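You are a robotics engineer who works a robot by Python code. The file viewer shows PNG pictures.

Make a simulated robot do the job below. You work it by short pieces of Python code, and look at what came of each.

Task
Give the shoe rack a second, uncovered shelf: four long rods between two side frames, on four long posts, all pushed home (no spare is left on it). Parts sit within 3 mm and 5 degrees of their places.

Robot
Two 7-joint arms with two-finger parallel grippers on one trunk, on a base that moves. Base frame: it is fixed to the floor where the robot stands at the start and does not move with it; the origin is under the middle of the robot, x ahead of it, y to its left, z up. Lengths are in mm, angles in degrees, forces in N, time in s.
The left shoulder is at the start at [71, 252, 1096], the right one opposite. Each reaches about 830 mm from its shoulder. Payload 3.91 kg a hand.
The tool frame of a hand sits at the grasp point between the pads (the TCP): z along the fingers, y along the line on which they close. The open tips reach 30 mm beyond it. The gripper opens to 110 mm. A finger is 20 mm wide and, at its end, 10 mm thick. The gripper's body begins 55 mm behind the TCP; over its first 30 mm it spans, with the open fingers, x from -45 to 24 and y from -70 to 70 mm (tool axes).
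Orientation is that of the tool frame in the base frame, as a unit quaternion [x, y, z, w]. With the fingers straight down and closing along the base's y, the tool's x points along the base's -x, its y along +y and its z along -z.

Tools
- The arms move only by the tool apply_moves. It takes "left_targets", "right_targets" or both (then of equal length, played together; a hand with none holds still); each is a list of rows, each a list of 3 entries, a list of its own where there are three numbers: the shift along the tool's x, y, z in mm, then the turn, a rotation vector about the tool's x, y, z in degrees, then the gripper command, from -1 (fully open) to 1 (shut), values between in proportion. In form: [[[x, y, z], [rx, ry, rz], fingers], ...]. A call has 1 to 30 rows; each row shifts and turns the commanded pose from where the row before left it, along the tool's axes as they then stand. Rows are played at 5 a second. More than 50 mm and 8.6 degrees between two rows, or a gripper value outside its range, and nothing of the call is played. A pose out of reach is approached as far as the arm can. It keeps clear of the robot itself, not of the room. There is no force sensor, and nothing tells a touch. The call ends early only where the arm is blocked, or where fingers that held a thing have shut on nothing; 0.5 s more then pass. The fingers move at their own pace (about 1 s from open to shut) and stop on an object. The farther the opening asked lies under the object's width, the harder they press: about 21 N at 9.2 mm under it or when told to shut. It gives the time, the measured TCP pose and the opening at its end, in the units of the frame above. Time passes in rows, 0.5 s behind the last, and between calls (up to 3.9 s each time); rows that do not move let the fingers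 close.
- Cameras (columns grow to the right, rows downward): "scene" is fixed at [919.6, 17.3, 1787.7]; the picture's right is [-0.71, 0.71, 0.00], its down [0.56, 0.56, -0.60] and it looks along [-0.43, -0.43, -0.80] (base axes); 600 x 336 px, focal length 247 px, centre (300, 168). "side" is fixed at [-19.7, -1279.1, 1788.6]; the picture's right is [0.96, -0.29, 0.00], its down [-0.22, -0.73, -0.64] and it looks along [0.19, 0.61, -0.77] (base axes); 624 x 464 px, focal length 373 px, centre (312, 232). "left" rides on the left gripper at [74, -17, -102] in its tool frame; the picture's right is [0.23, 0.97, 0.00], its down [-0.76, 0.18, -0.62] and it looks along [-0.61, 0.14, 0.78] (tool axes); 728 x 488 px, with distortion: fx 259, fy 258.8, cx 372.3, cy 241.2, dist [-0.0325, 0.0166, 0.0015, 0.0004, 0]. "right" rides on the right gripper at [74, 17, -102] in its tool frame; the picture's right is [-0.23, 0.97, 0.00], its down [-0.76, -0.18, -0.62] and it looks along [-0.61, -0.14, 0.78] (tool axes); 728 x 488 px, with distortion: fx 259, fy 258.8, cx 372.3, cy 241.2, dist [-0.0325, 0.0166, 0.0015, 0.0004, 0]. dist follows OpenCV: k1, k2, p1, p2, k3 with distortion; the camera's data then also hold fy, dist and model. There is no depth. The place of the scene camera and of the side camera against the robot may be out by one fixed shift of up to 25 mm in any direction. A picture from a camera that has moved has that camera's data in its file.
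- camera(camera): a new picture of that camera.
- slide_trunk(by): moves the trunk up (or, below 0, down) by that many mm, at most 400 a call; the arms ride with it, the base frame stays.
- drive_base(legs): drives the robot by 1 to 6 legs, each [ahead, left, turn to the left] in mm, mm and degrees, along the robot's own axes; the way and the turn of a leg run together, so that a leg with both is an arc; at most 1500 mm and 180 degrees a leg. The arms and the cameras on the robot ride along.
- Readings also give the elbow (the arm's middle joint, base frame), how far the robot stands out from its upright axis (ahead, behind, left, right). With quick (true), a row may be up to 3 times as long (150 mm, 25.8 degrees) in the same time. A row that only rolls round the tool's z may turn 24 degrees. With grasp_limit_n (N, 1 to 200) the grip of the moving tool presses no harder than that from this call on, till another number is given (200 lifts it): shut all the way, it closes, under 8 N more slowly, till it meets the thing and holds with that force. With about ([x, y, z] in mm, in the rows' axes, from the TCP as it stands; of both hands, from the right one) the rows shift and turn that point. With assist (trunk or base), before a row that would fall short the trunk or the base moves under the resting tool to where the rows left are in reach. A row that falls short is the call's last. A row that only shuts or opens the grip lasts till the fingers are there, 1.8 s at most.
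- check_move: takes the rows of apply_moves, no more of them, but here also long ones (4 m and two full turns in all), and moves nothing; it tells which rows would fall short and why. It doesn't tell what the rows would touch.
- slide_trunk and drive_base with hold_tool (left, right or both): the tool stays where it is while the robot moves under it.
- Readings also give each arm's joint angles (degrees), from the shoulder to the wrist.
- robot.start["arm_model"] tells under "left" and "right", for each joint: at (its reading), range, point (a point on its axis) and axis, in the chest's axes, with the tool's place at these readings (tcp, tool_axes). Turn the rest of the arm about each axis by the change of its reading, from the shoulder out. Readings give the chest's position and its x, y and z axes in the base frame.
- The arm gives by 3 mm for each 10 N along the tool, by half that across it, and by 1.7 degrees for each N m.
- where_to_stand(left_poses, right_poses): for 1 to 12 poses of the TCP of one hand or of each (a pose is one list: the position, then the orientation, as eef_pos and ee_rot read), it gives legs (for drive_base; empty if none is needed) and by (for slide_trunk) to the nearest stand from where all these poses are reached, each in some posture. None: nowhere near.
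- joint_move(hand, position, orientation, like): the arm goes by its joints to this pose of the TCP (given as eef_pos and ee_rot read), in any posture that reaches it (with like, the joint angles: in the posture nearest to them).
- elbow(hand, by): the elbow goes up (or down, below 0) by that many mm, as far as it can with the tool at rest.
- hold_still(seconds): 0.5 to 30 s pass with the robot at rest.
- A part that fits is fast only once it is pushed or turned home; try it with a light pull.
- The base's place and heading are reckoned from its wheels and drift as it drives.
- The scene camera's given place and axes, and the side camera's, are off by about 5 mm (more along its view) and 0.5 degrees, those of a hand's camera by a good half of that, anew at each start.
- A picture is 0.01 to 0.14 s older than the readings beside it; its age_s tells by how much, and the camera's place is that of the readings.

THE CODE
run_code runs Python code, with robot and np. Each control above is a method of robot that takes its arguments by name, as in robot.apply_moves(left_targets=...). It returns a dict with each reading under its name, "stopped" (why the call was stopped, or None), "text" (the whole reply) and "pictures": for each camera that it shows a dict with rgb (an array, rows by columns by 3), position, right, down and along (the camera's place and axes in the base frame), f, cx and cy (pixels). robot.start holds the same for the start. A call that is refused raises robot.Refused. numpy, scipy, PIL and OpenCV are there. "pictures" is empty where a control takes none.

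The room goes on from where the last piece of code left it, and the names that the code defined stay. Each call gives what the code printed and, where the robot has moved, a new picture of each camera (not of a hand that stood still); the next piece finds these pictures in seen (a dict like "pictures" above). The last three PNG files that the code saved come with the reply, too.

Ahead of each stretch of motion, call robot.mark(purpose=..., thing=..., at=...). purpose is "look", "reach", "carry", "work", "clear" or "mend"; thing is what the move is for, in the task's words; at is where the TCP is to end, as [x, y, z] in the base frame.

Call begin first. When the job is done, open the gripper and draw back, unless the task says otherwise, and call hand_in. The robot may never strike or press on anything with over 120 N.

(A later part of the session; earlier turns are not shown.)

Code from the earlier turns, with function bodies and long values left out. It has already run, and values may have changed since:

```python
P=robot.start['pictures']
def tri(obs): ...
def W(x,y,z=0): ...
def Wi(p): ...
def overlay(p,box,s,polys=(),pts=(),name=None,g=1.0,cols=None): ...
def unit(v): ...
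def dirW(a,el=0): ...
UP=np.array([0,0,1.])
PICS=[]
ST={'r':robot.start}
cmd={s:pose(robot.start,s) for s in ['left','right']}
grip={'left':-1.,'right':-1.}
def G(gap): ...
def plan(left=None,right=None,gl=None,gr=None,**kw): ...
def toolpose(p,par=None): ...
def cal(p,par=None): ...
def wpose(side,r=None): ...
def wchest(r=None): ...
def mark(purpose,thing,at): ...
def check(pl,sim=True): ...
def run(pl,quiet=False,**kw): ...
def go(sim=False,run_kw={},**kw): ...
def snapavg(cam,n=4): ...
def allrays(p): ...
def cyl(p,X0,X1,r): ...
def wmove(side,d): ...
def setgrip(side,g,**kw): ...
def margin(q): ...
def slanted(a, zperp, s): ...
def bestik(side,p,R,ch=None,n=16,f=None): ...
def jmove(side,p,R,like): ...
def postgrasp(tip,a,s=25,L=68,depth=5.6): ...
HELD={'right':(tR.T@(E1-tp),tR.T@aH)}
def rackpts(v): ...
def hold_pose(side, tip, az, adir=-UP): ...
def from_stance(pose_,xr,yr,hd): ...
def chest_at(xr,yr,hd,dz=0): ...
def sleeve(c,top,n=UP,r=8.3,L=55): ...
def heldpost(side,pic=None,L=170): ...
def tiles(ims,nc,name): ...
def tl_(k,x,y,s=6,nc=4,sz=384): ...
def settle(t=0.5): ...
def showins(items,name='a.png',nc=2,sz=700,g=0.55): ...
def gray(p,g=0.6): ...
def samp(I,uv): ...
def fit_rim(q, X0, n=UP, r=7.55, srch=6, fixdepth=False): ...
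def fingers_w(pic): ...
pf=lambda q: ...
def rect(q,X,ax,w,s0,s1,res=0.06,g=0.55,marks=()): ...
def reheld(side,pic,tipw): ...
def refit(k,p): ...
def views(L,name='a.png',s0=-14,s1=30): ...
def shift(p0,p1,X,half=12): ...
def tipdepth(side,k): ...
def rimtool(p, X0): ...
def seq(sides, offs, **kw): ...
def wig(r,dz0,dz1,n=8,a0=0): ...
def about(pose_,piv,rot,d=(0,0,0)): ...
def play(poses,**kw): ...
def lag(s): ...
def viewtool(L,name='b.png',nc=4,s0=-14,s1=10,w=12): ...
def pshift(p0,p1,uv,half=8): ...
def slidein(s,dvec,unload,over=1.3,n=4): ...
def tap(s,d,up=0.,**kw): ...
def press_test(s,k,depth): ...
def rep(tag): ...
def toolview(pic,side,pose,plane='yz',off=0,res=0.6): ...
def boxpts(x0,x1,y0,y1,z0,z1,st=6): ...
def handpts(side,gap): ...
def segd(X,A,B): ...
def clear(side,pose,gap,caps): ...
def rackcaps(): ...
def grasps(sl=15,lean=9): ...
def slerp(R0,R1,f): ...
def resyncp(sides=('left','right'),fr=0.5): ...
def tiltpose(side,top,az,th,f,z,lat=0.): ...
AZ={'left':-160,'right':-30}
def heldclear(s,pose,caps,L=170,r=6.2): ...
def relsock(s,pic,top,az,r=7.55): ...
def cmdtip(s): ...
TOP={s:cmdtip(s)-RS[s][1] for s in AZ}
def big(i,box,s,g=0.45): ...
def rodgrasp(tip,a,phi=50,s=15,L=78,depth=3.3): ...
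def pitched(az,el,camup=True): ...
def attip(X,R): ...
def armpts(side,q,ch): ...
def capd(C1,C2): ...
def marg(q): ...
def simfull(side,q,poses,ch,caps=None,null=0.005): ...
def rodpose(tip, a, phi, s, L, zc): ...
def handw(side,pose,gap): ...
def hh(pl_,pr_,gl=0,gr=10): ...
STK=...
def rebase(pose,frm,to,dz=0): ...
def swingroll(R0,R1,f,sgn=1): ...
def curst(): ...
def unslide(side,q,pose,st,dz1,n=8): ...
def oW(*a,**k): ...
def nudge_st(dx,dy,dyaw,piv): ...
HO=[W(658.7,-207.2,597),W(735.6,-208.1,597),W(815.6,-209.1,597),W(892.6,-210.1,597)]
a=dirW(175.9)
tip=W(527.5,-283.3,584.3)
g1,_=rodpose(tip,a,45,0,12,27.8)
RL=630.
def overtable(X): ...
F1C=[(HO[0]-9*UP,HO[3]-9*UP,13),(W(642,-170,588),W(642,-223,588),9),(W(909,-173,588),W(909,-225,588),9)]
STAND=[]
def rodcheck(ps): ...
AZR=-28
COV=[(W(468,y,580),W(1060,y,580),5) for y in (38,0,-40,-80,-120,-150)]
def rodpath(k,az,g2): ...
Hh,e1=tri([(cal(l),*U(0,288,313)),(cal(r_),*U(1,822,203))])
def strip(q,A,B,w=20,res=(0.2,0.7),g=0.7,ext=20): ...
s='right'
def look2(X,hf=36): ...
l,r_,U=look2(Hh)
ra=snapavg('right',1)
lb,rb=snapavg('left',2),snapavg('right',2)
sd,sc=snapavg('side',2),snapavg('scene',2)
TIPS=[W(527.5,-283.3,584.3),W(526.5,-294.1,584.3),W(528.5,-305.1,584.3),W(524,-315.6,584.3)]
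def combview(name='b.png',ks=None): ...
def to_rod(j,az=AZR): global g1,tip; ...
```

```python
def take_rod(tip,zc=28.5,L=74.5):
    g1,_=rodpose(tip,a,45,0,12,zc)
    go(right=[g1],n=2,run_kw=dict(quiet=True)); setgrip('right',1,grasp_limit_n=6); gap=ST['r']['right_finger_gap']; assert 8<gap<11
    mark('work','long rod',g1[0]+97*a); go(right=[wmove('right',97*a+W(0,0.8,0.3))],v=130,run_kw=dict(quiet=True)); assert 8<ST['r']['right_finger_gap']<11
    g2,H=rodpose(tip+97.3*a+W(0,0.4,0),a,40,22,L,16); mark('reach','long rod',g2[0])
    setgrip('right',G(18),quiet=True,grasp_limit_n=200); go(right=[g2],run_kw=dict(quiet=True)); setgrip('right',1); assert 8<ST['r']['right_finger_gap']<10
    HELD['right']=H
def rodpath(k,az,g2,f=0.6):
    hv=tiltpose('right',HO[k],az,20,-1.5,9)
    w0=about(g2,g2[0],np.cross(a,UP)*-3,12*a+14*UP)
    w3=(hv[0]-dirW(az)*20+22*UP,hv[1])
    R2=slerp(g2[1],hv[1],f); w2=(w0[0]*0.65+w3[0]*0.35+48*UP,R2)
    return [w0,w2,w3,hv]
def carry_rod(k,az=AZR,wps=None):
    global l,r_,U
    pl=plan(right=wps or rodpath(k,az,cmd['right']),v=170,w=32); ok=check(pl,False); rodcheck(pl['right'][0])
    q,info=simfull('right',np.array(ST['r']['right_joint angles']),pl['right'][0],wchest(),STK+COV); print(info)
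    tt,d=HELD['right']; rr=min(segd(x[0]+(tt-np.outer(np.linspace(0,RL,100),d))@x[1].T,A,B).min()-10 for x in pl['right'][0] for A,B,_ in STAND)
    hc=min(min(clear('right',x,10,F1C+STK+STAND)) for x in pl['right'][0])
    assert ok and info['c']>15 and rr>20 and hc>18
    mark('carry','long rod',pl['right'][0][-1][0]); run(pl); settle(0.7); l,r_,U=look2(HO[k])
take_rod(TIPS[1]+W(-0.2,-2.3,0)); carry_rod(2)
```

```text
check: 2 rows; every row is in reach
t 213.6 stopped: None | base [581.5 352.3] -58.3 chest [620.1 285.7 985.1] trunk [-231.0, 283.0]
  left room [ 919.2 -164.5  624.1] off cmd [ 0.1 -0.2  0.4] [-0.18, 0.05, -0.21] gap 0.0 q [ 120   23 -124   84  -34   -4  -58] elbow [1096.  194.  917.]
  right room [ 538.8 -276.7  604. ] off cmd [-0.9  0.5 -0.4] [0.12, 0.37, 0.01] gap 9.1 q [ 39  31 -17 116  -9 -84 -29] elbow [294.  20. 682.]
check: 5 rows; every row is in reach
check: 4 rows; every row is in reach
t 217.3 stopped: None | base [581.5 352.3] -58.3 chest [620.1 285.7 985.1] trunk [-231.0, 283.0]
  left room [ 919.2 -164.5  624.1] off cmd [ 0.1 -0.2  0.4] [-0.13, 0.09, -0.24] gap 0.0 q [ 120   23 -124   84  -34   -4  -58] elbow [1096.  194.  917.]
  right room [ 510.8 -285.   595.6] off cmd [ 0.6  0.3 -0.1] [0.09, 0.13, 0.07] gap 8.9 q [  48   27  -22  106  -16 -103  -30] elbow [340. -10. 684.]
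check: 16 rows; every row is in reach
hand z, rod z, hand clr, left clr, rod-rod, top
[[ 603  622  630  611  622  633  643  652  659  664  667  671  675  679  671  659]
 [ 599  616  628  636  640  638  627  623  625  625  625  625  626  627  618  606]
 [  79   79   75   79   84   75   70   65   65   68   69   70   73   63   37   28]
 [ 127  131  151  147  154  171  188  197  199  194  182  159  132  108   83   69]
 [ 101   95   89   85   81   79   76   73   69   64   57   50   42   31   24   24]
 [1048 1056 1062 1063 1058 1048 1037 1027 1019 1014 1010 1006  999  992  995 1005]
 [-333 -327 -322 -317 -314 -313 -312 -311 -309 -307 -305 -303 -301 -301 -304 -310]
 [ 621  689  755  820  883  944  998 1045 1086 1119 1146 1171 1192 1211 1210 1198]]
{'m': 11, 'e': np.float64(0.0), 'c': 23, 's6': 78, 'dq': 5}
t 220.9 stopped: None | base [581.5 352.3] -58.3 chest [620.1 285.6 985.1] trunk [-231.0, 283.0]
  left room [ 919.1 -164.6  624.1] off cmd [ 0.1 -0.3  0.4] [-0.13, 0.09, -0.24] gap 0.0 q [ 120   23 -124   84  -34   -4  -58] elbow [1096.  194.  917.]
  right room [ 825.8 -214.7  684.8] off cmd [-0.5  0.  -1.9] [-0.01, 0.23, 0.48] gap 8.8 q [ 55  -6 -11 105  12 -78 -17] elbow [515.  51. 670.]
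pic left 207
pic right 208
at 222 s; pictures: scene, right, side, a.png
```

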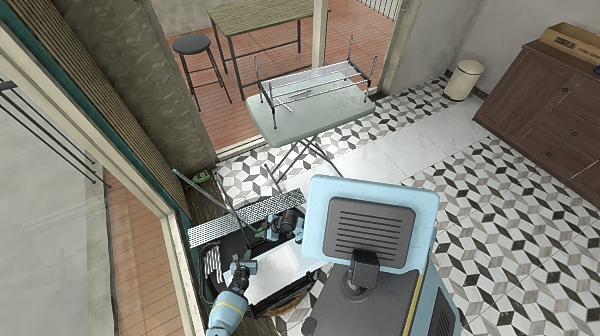

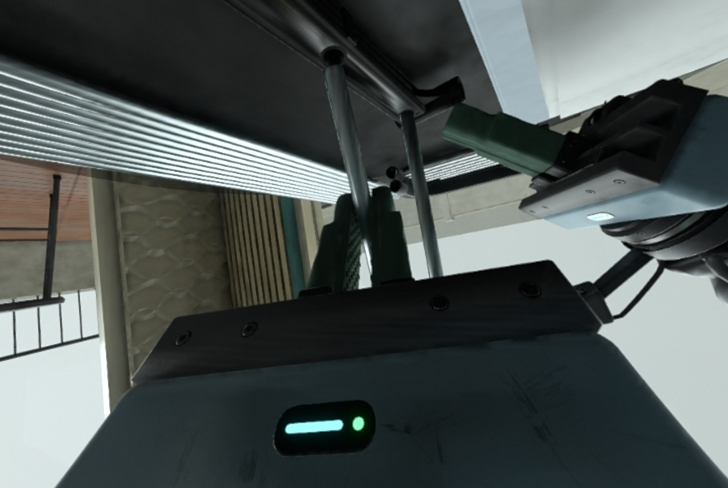

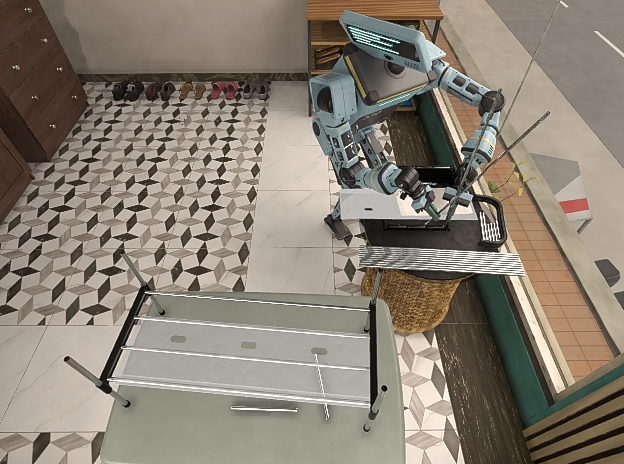

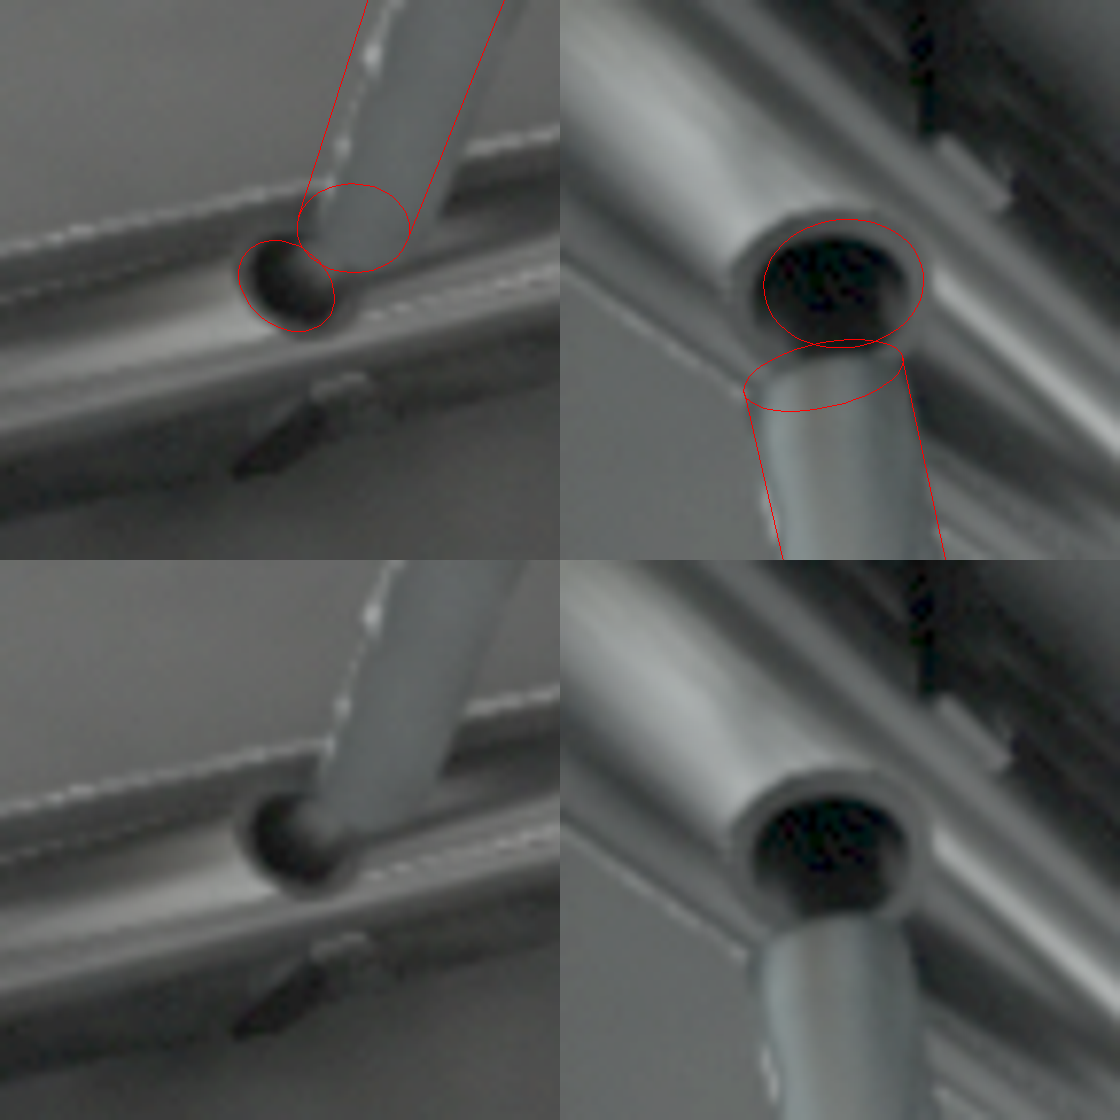

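```python
def aim(k,hl,hr,tl_,tr_,az=AZR):
    s='right'; Hh,e1=tri([(cal(l),*U(0,*hl)),(cal(r_),*U(1,*hr))]); Tt,e2=tri([(cal(l),*U(0,*tl_)),(cal(r_),*U(1,*tr_))])
    F=dirW(az); Lt=np.cross(F,UP); t=Tt-Hh; m=heldpost(s,r_)[1]
    print(Wi(Hh),e1,Wi(Tt),e2,'f,lat,z',np.round([t@F,t@Lt,t[2]],2).tolist(),'model tip',Wi(m))
    R=toolpose(r_)[1]; d=HELD[s][1]; HELD[s]=(HELD[s][0]+d*(d@(R.T@(Tt-m))),d); TOP[s]=cmdtip(s)-t; AZ[s]=az; HO[k]=np.r_[Hh[:2],597.]
    return t,max(e1+e2)
def dip(az=AZR):
    s='right'; mark('work','long rod',tiltpose(s,TOP[s],az,0,0,-12)[0])
    play({s:[tiltpose(s,TOP[s],az,*x) for x in [(20,-1.6,4.0),(20,-1.5,1.8),(20,-0.9,0.5),(19,0.3,-0.6)]]})
t,e=aim(2,(298,282),(829.5,298),(376,226),(828,390))
if e<0.8 and abs(t[2]-8.5)<2:
    dip(); l,r_,U=look2(HO[2])
```

```text
[ 814.7 -209.3  597.8] [0.4, 0.4] [ 812.  -208.6  606.1] [0.2, 0.2] f,lat,z [-2.74, 0.7, 8.37] model tip [ 812.8 -209.6  604.4]
t 222.7 stopped: None | base [581.5 352.3] -58.3 chest [620.  285.6 985.1] trunk [-231.0, 283.0]
  left room [ 919.1 -164.5  624.2] off cmd [ 0.1 -0.2  0.4] [-0.14, 0.08, -0.24] gap 0.0 q [ 120   23 -124   84  -34   -4  -58] elbow [1096.  194.  917.]
  right room [ 826.3 -213.9  675.4] off cmd [-1.7  1.1 -2.6] [-0.12, 0.24, -0.13] gap 8.8 q [ 54  -6 -11 105  12 -75 -17] elbow [511.  55. 665.]
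pic left 209
pic right 210
at 223 s; pictures: scene, right, side, a.png
```

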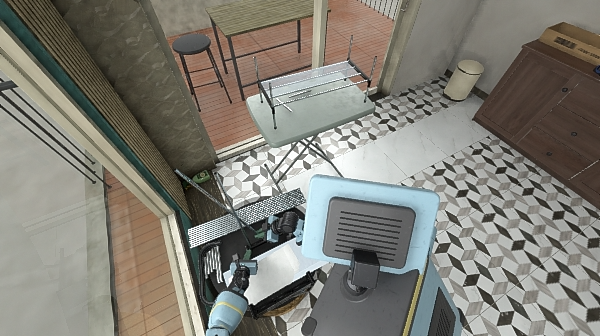

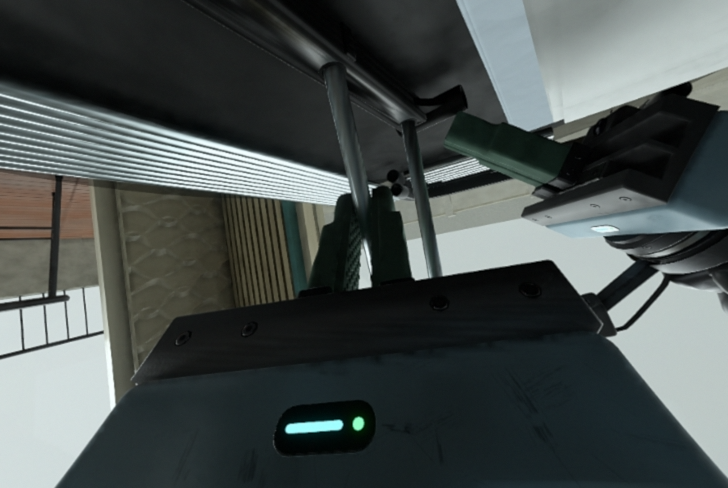

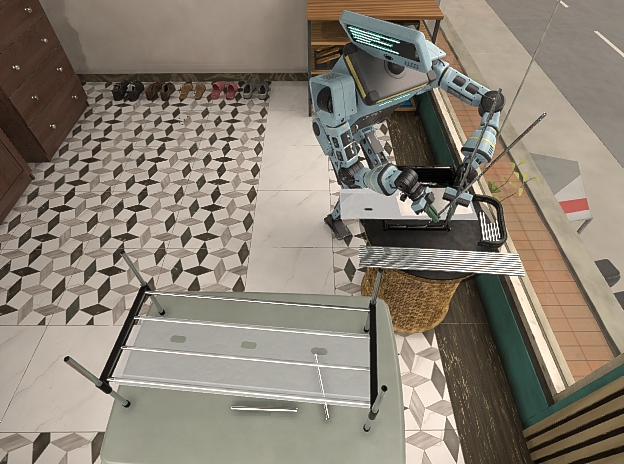

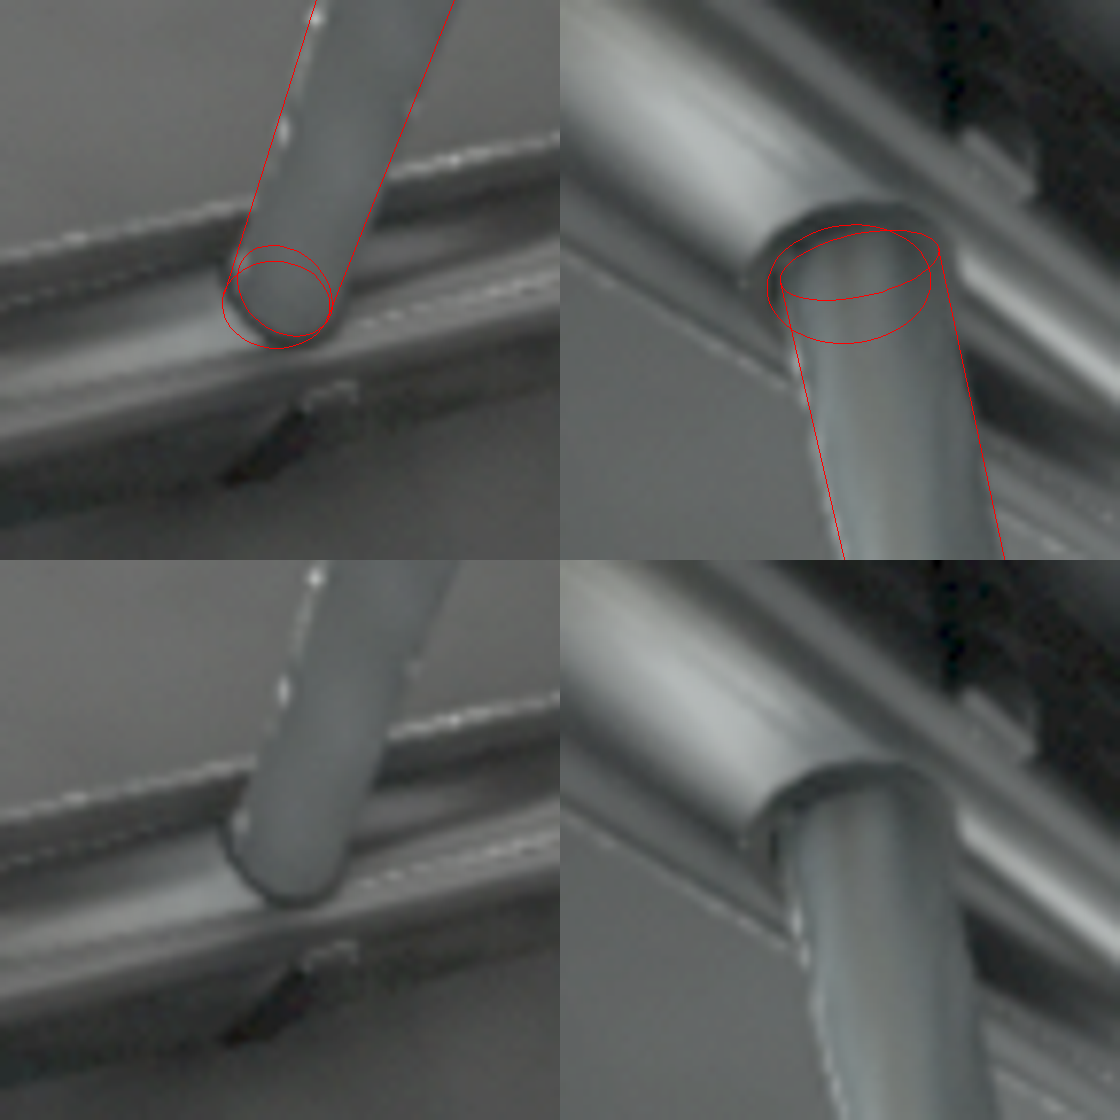

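```python
def upright(k,df=0.,lat=0.,dz=0.,az=AZR,bias=-0.25):
    global l,r_,U
    s='right'; lag0=lag(s)
    play({s:[tiltpose(s,TOP[s],az,th,f+df,z+dz,lat) for th,f,z in [(17,0.5,-0.7),(13,0.6,-1.1),(8,0.6,-1.8),(4,0.5,-2.6),(1,0.3,-3.8),(bias,0.2,-5.2)]]})
    r0=snapavg(s,2); L1=lag(s)-lag0; print('lag',L1); ims=[r0]
    if L1<1.6:
        z0=wpose(s)[0][2]; seq([s],[-4*UP,-7.5*UP,-10*UP,-11.5*UP],quiet=True); L0=lag(s)-lag0; print('lag',L0,'sank',z0-wpose(s)[0][2]); ims.append(snapavg(s,2))
        seq([s],[(L0-1.0)*UP],quiet=True); ims.append(snapavg(s,2))
    viewtool(ims,'a.png',s0=-6,s1=20,w=12,nc=3); combview(ks=range(3,k-1,-1))
upright(2,0.4,0.4)
```

```text
t 224.3 stopped: None | base [581.6 352.2] -58.3 chest [620.  285.6 985.1] trunk [-231.0, 283.0]
  left room [ 919.  -164.3  623.7] off cmd [-0. -0.  0.] [-0.1, 0.1, -0.24] gap 0.0 q [ 120   23 -124   84  -34   -4  -58] elbow [1096.  194.  917.]
  right room [ 802.8 -202.8  672. ] off cmd [-1.5 -0.1 -0.8] [-0.09, 0.41, 0.09] gap 8.8 q [ 42  -2  -9 110  24 -51 -26] elbow [458. 101. 644.]
pic right 211
lag 1.7938069765809814
pic side 212
pic scene 213
at 224 s; pictures: scene, right, side, a.png, b.png
```

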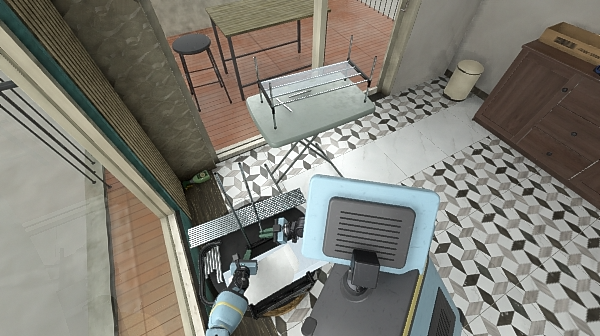

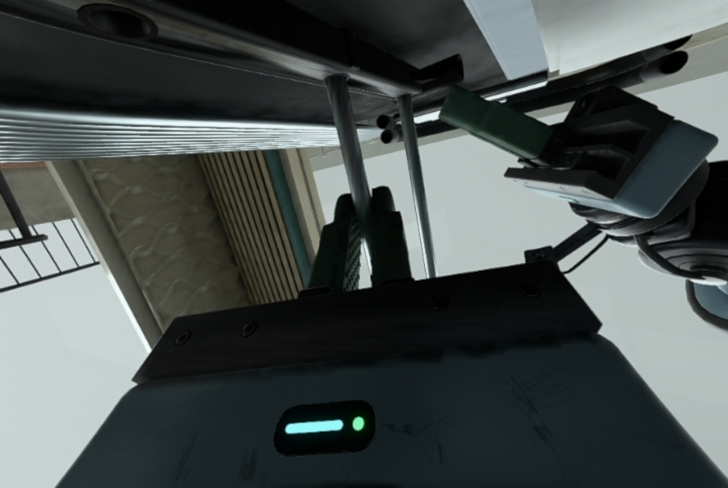

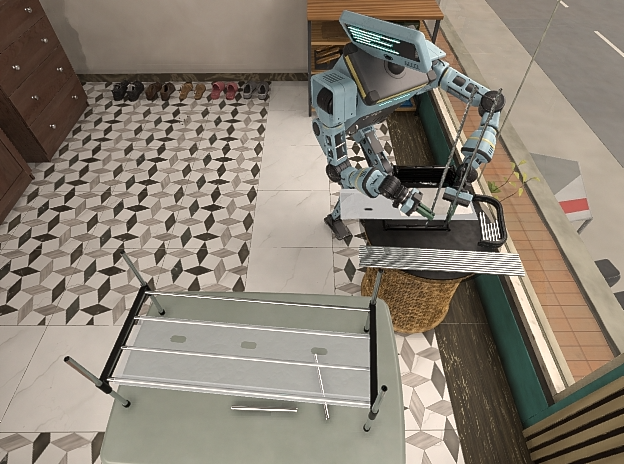

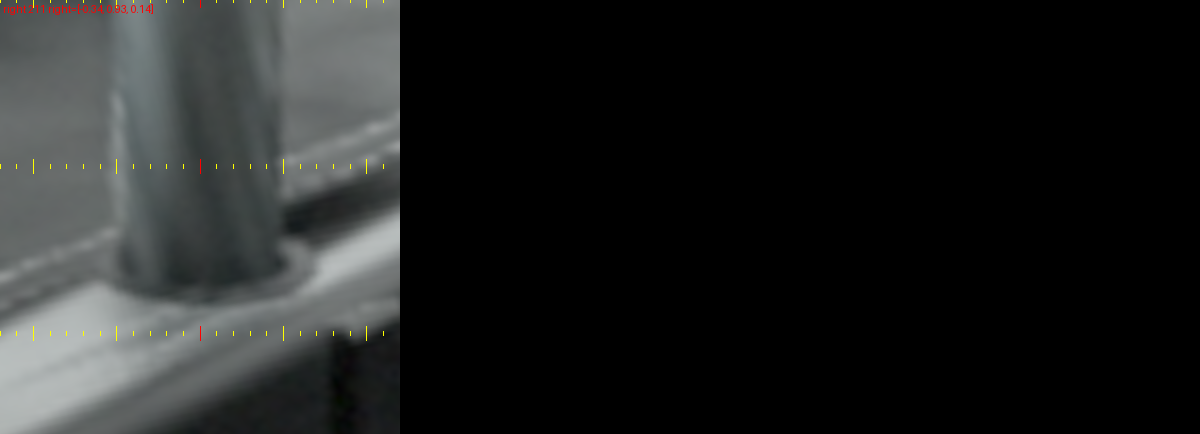

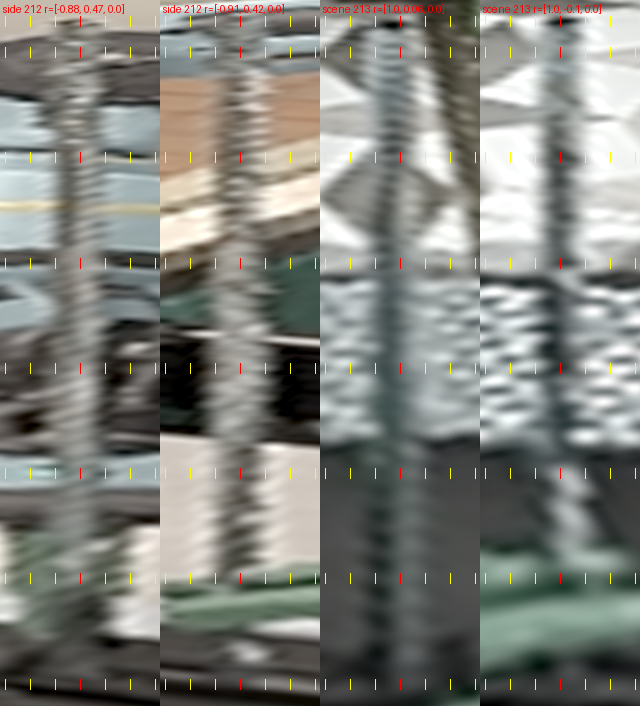

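```python
def home_rod(k):
    s='right'; lag0=lag(s); z0=wpose(s)[0][2]; seq([s],[-4*UP,-7.5*UP,-10*UP,-11.5*UP],quiet=True); L0=lag(s)-lag0; sank=z0-wpose(s)[0][2]; print('lag',L0,'sank',sank); p=snapavg(s,2)
    viewtool([p],'c.png',s0=-6,s1=20,w=12,nc=1)
    assert sank>6
    seq([s],[max(0.5,L0-1.0)*UP],quiet=True); mark('clear','long rod',cmd[s][0]); setgrip(s,G(22)); STAND.append((HO[k],HO[k]+617*UP,5))
home_rod(2); combview()
```

```text
lag 4.098060351353183 sank 7.401939648646817
pic right 214
t 226.4 stopped: None | base [581.5 352.3] -58.3 chest [620.  283.8 983.4] trunk [-231.0, 283.0]
  left room [ 919.1 -165.2  623.5] off cmd [ 0.1 -0.9 -0.2] [-0.22, 0.09, -0.22] gap 0.0 q [ 120   23 -124   84  -34   -4  -58] elbow [1096.  194.  917.]
  right room [ 802.9 -202.4  661.9] off cmd [-1.5  0.4 -2.5] [-0.18, 0.55, 0.15] gap 21.9 q [ 41  -2  -9 109  25 -50 -27] elbow [456. 106. 642.]
pic side 215
pic scene 216
at 227 s; pictures: scene, right, side, c.png, b.png
```

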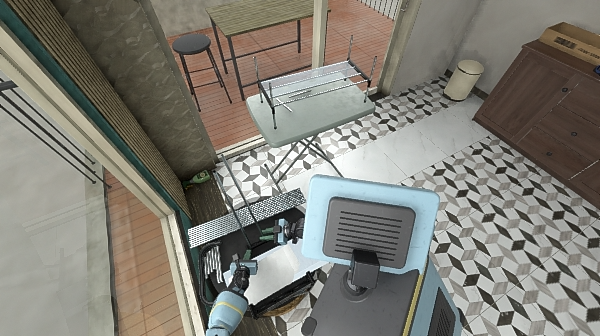

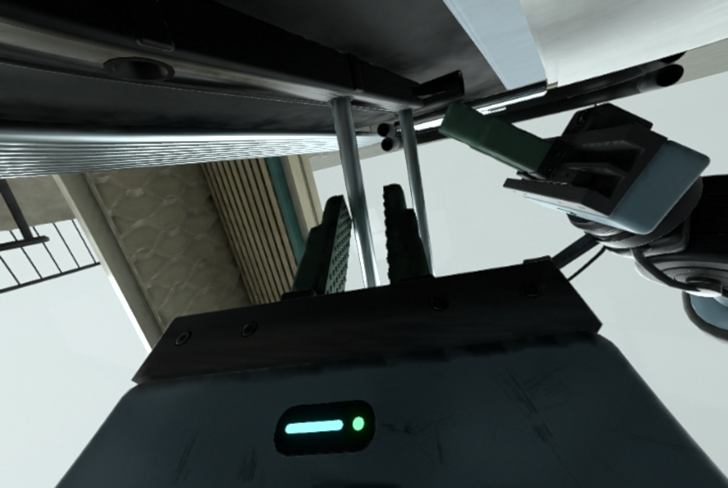

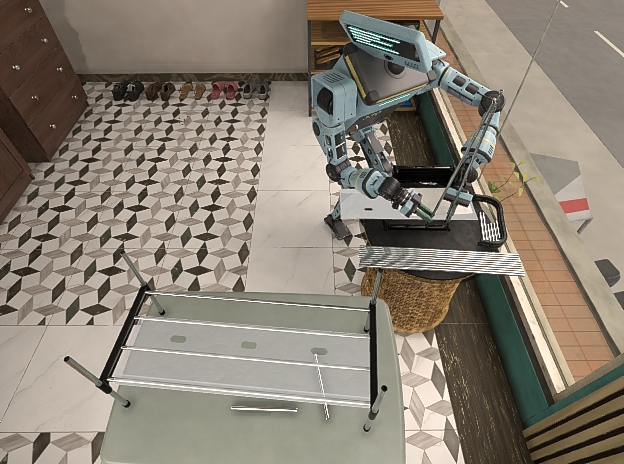

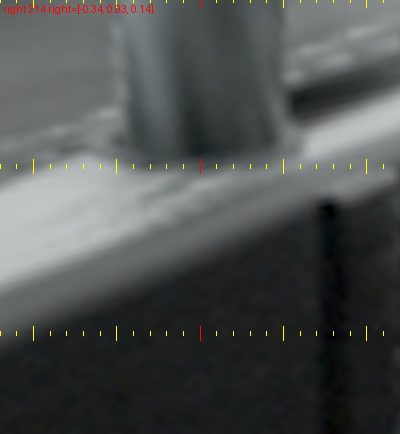

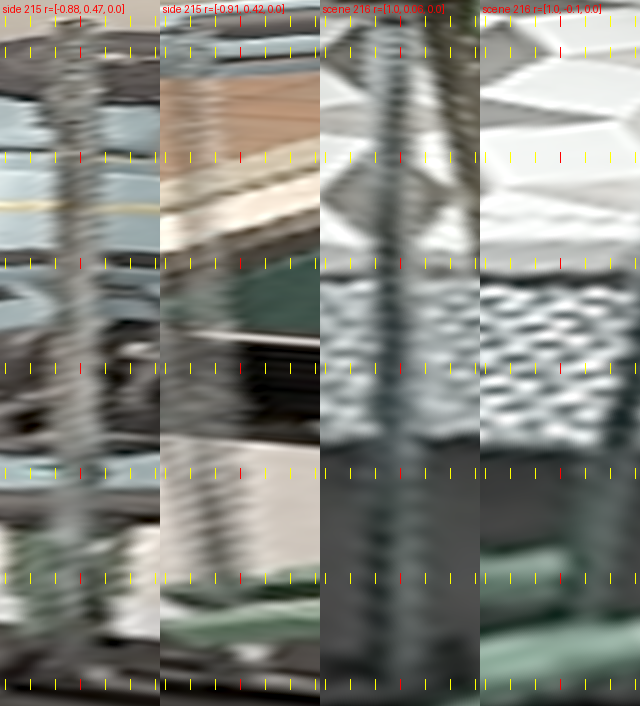

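```python
sd,sc=snapavg('side',2),snapavg('scene',2); l,r_=snapavg('left',2),snapavg('right',2)
tiles([strip(cal(p),HO[k]-13*UP,HO[k]+617*UP,w=70,res=(0.4,0.95)) for p in (sd,sc) for k in (3,2)],4,'b.png')
tiles([strip(cal(p),HO[2]-13*UP,HO[2]+140*UP,w=16,res=(0.1,0.25),g=0.5) for p in (PICS[211],PICS[214],r_,l)],4,'a.png')
for i in (211,214): B,A=heldpost('right',PICS[i],RL); print(Wi(A),Wi(B-A))
```

```text
pic side 217
pic scene 218
pic left 219
pic right 220
[ 816.  -210.5  593.6] [  2.1   2.7 630. ]
[ 817.9 -209.7  586. ] [ -2.9   5.  630. ]
at 227 s; pictures: b.png, a.png
```

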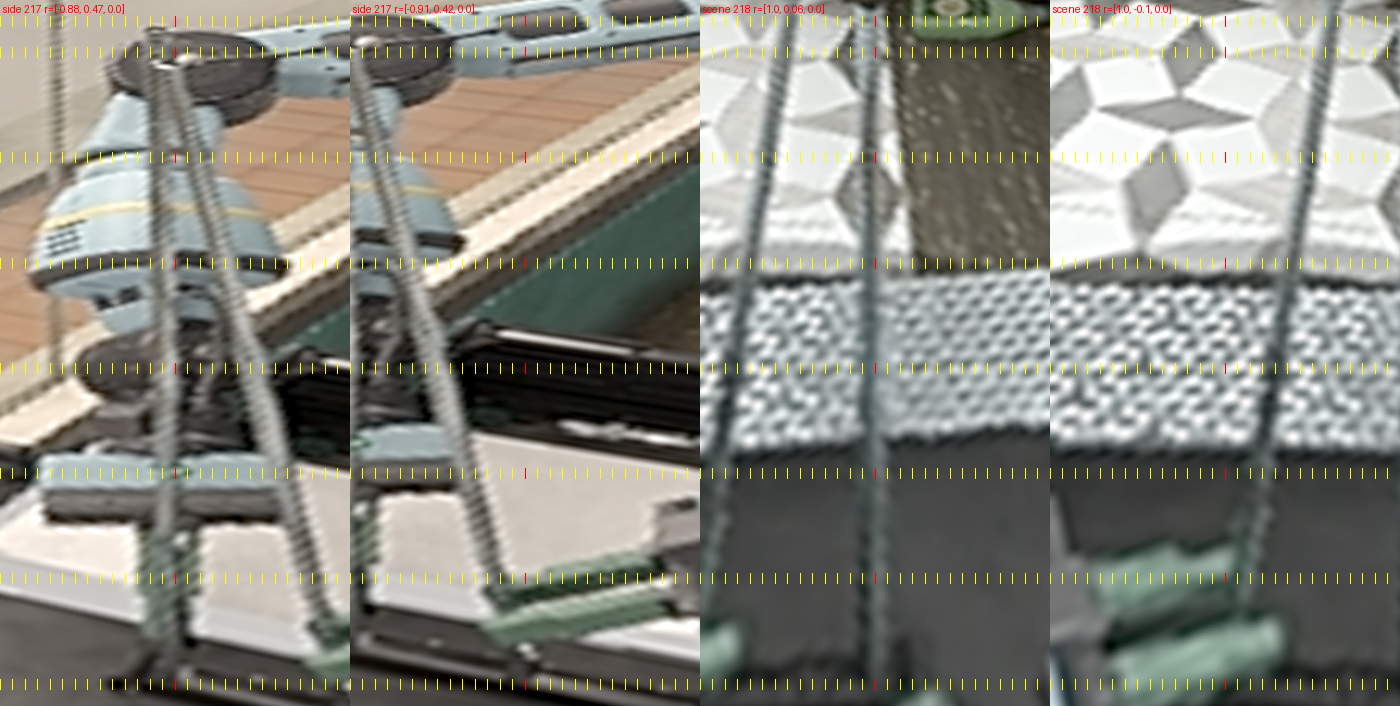

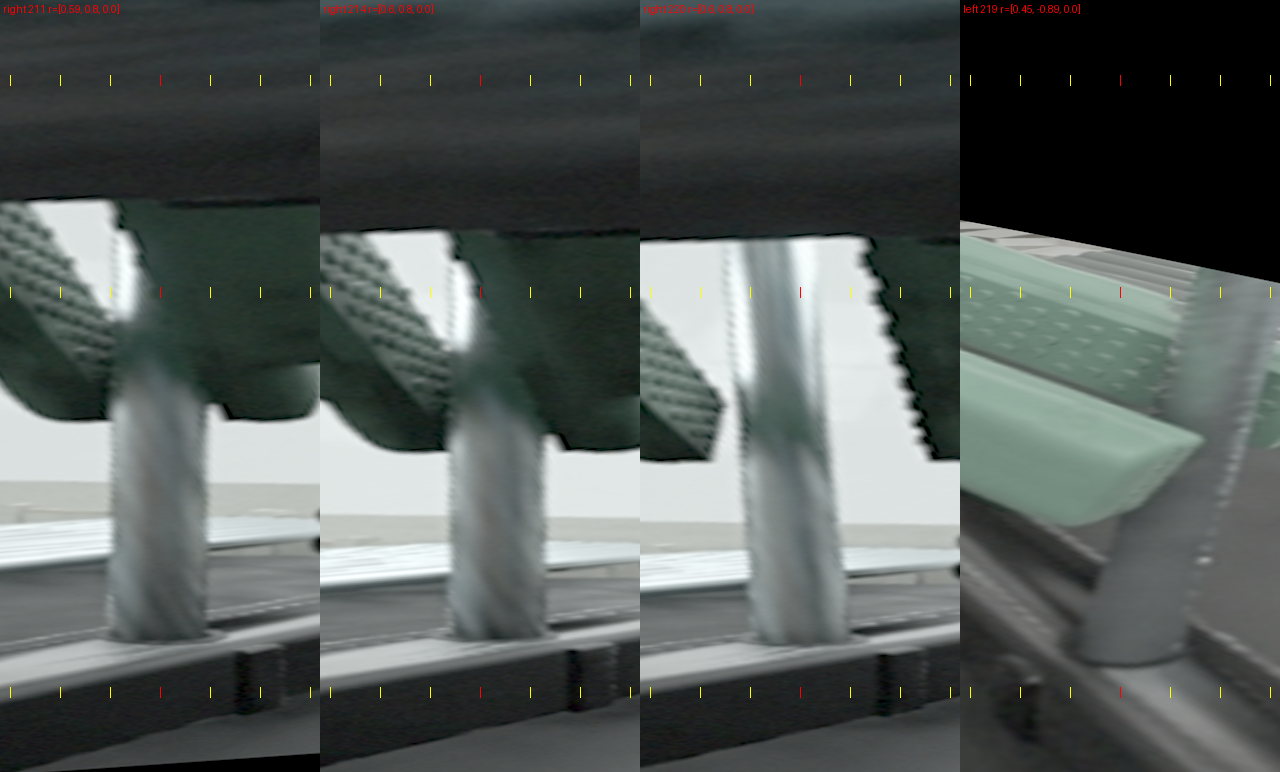

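```python
print(robot.camera(camera='side')['text'][:200])
sd,sc=snapavg('side',2),snapavg('scene',2); l,r_=snapavg('left',2),snapavg('right',2)
tiles([strip(cal(p),HO[k]-13*UP,HO[k]+617*UP,w=100,res=(0.55,0.95)) for p in (sd,sc) for k in (3,2)],4,'b.png')
tiles([big(214,(300,30,560,200),2.9,0.5),big(r_['id'],(300,30,560,200),2.9,0.5),big(209,(300,30,560,200),2.9,0.5),big(l['id'],(300,30,560,200),2.9,0.5)],2,'a.png')
```

```text
taken
pic side 221
pic scene 222
pic left 223
pic right 224
at 227 s; pictures: b.png, a.png
```

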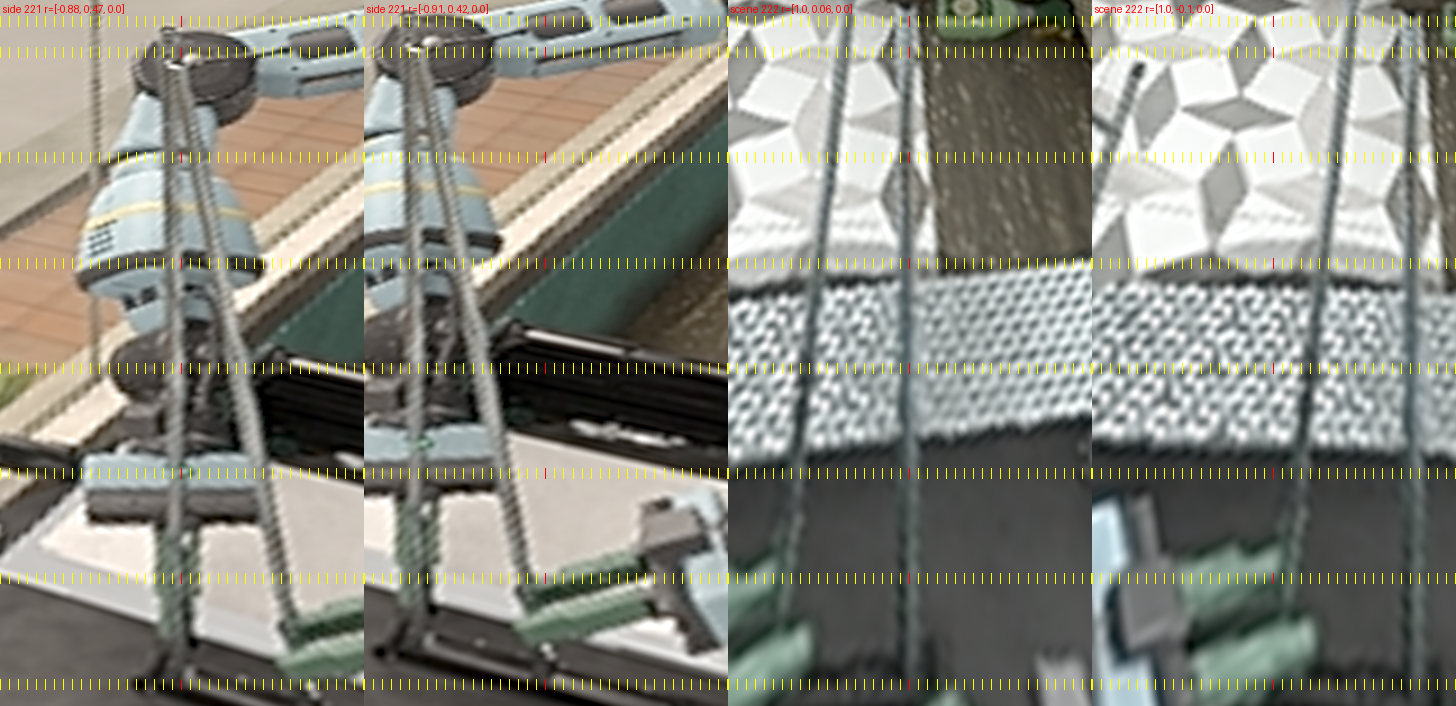

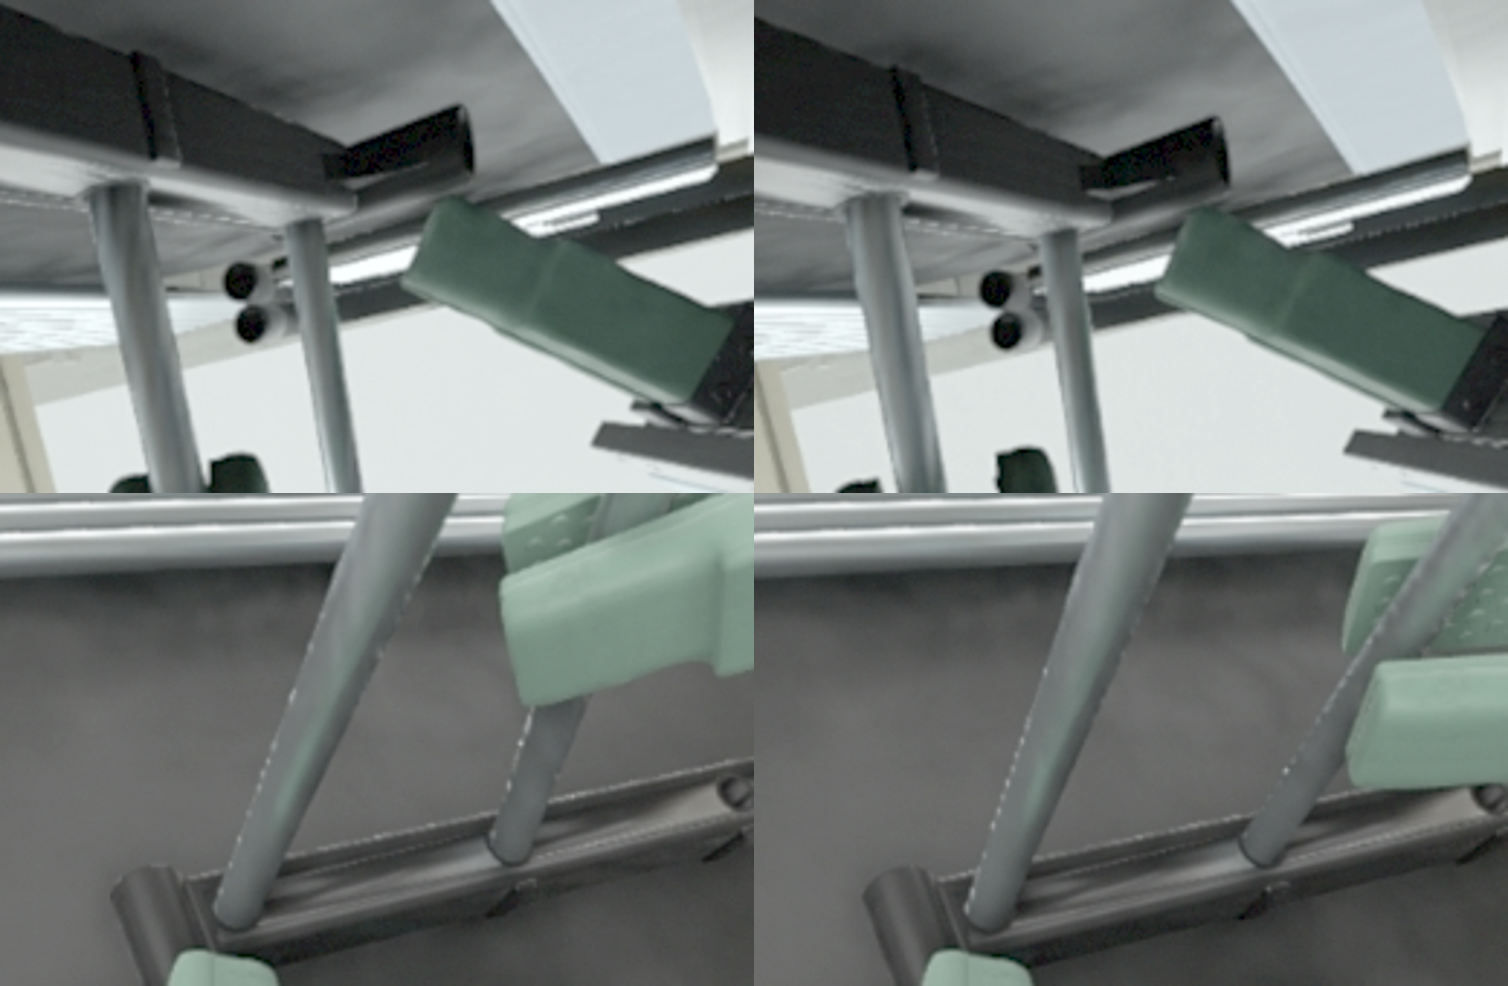

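```python
s='right'; up_pose=cmd[s]; piv=cmdtip(s); axF=np.cross(UP,dirW(AZR))
mark('mend','long rod',cmd[s][0])
grip[s]=G(12.5)
play({s:[about(up_pose,piv,axF*3.5,1*UP),about(up_pose,piv,axF*6.0,2*UP)],'left':[wmove('left',-2.5*UP),wmove('left',-3.2*UP)]}); settle(1.0)
def combwide(ks):
    sd,sc=snapavg('side',1),snapavg('scene',1)
    tiles([strip(cal(p),HO[k]-13*UP,HO[k]+617*UP,w=90,res=(0.55,0.95)) for p in (sd,sc) for k in ks],4,'b.png')
combwide((3,2)); l,r_=snapavg('left',2),snapavg('right',2)
tiles([big(r_['id'],(300,30,560,200),2.9,0.5),big(l['id'],(300,30,560,200),2.9,0.5)],2,'a.png')
```

```text
t 228.0 stopped: None | base [581.5 352.3] -58.3 chest [620.1 284.  983.5] trunk [-231.0, 283.0]
  left room [ 919.7 -167.7  621.9] off cmd [ 0.6 -3.4  1.4] [-0.45, 0.13, -0.23] gap 0.0 q [ 119   23 -123   83  -34   -3  -58] elbow [1098.  196.  914.]
  right room [ 810.  -205.9  665.6] off cmd [-1.7  0.8 -2. ] [-0.46, 0.02, 0.14] gap 12.8 q [ 44  -4  -9 108  20 -58 -24] elbow [473.  95. 647.]
pic side 225
pic scene 226
pic left 227
pic right 228
at 229 s; pictures: scene, right, side, b.png, a.png
```

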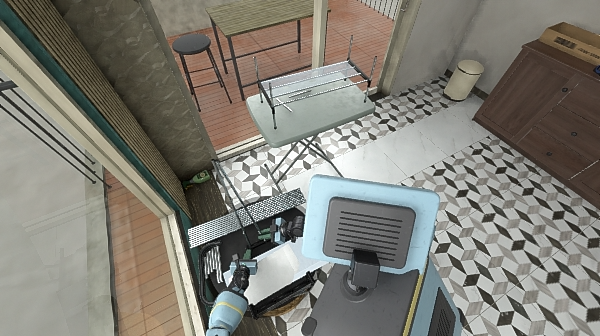

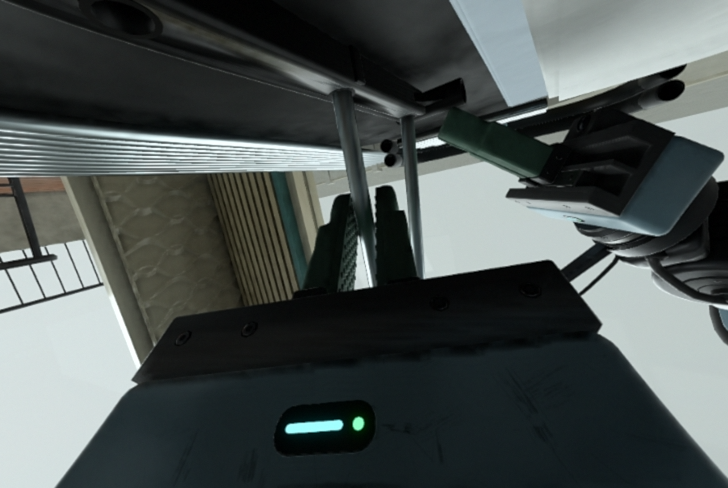

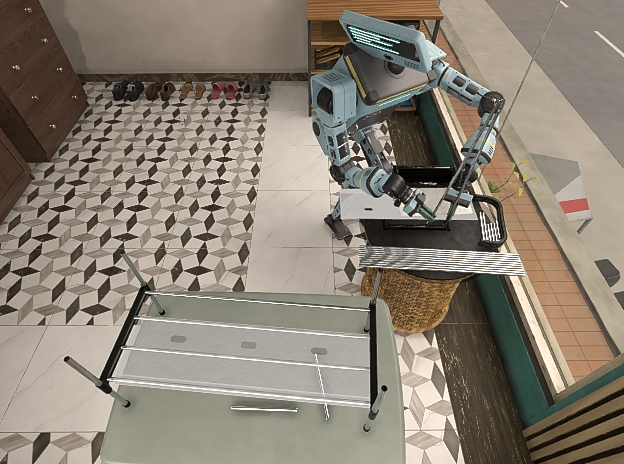

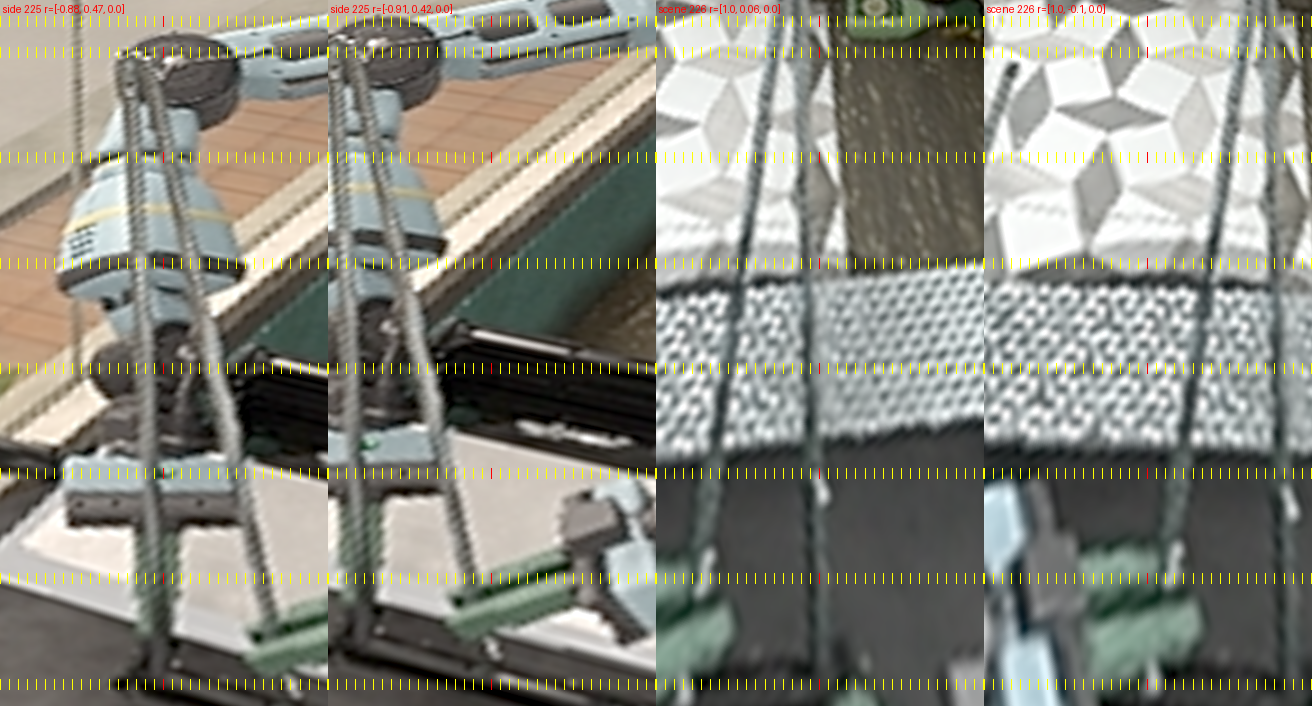

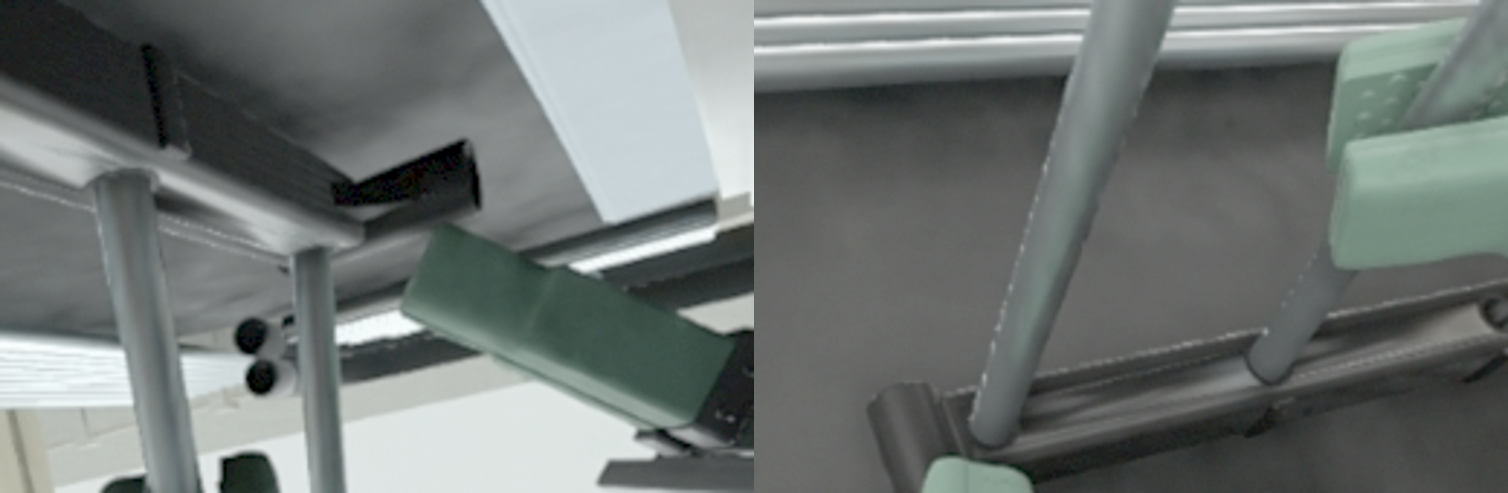

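```python
def lean(k,side_pt,scene_pt):
    A=HO[k]-13*UP; N=[]
    for c,(off,sv),b in (('side',side_pt,-1.0),('scene',scene_pt,-2.0)):
        q=cal(P[c] if 'id' in P[c] else [p for p in PICS if p['cam']==c][-1]); n=-unit(np.cross(A-q['position'],UP)); X=A+n*(off-b)+UP*sv; N.append(np.cross(A-q['position'],X-q['position']))
    d=np.cross(*N); d=d/d[2]; print('lean at top',Wi(d*630)); return unit(d)
d2=lean(2,(-80.6,600),(52.6,631)); d3=lean(3,(-20.5,600),(-13,631))
print(np.degrees([d2@dirW(AZR),d2@np.cross(dirW(AZR),UP)]))
s='right'; setgrip(s,1); settle(0.5); combwide((3,2)); r_=snapavg('right',2)
B,A=heldpost('right',r_,RL); print(Wi(A),Wi(B-A))
```

```text
lean at top [ 60.4 -59.2 630. ]
lean at top [-10.  -58.3 630. ]
[7.3 2.2]
t 229.9 stopped: None | base [581.5 352.3] -58.3 chest [620.  284.1 983.4] trunk [-231.0, 283.0]
  left room [ 919.5 -167.8  622.1] off cmd [ 0.5 -3.5  1.6] [-0.5, 0.13, -0.24] gap 0.0 q [ 119   23 -123   83  -34   -3  -58] elbow [1098.  196.  914.]
  right room [ 810.1 -207.5  666. ] off cmd [-1.7 -0.8 -1.6] [-0.17, 0.4, 0.13] gap 8.9 q [ 44  -4  -9 108  20 -58 -24] elbow [475.  90. 647.]
pic side 229
pic scene 230
pic right 231
[ 815.4 -210.6  585.5] [ 60.6 -28.1 626.5]
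at 231 s; pictures: scene, right, side, b.png
```

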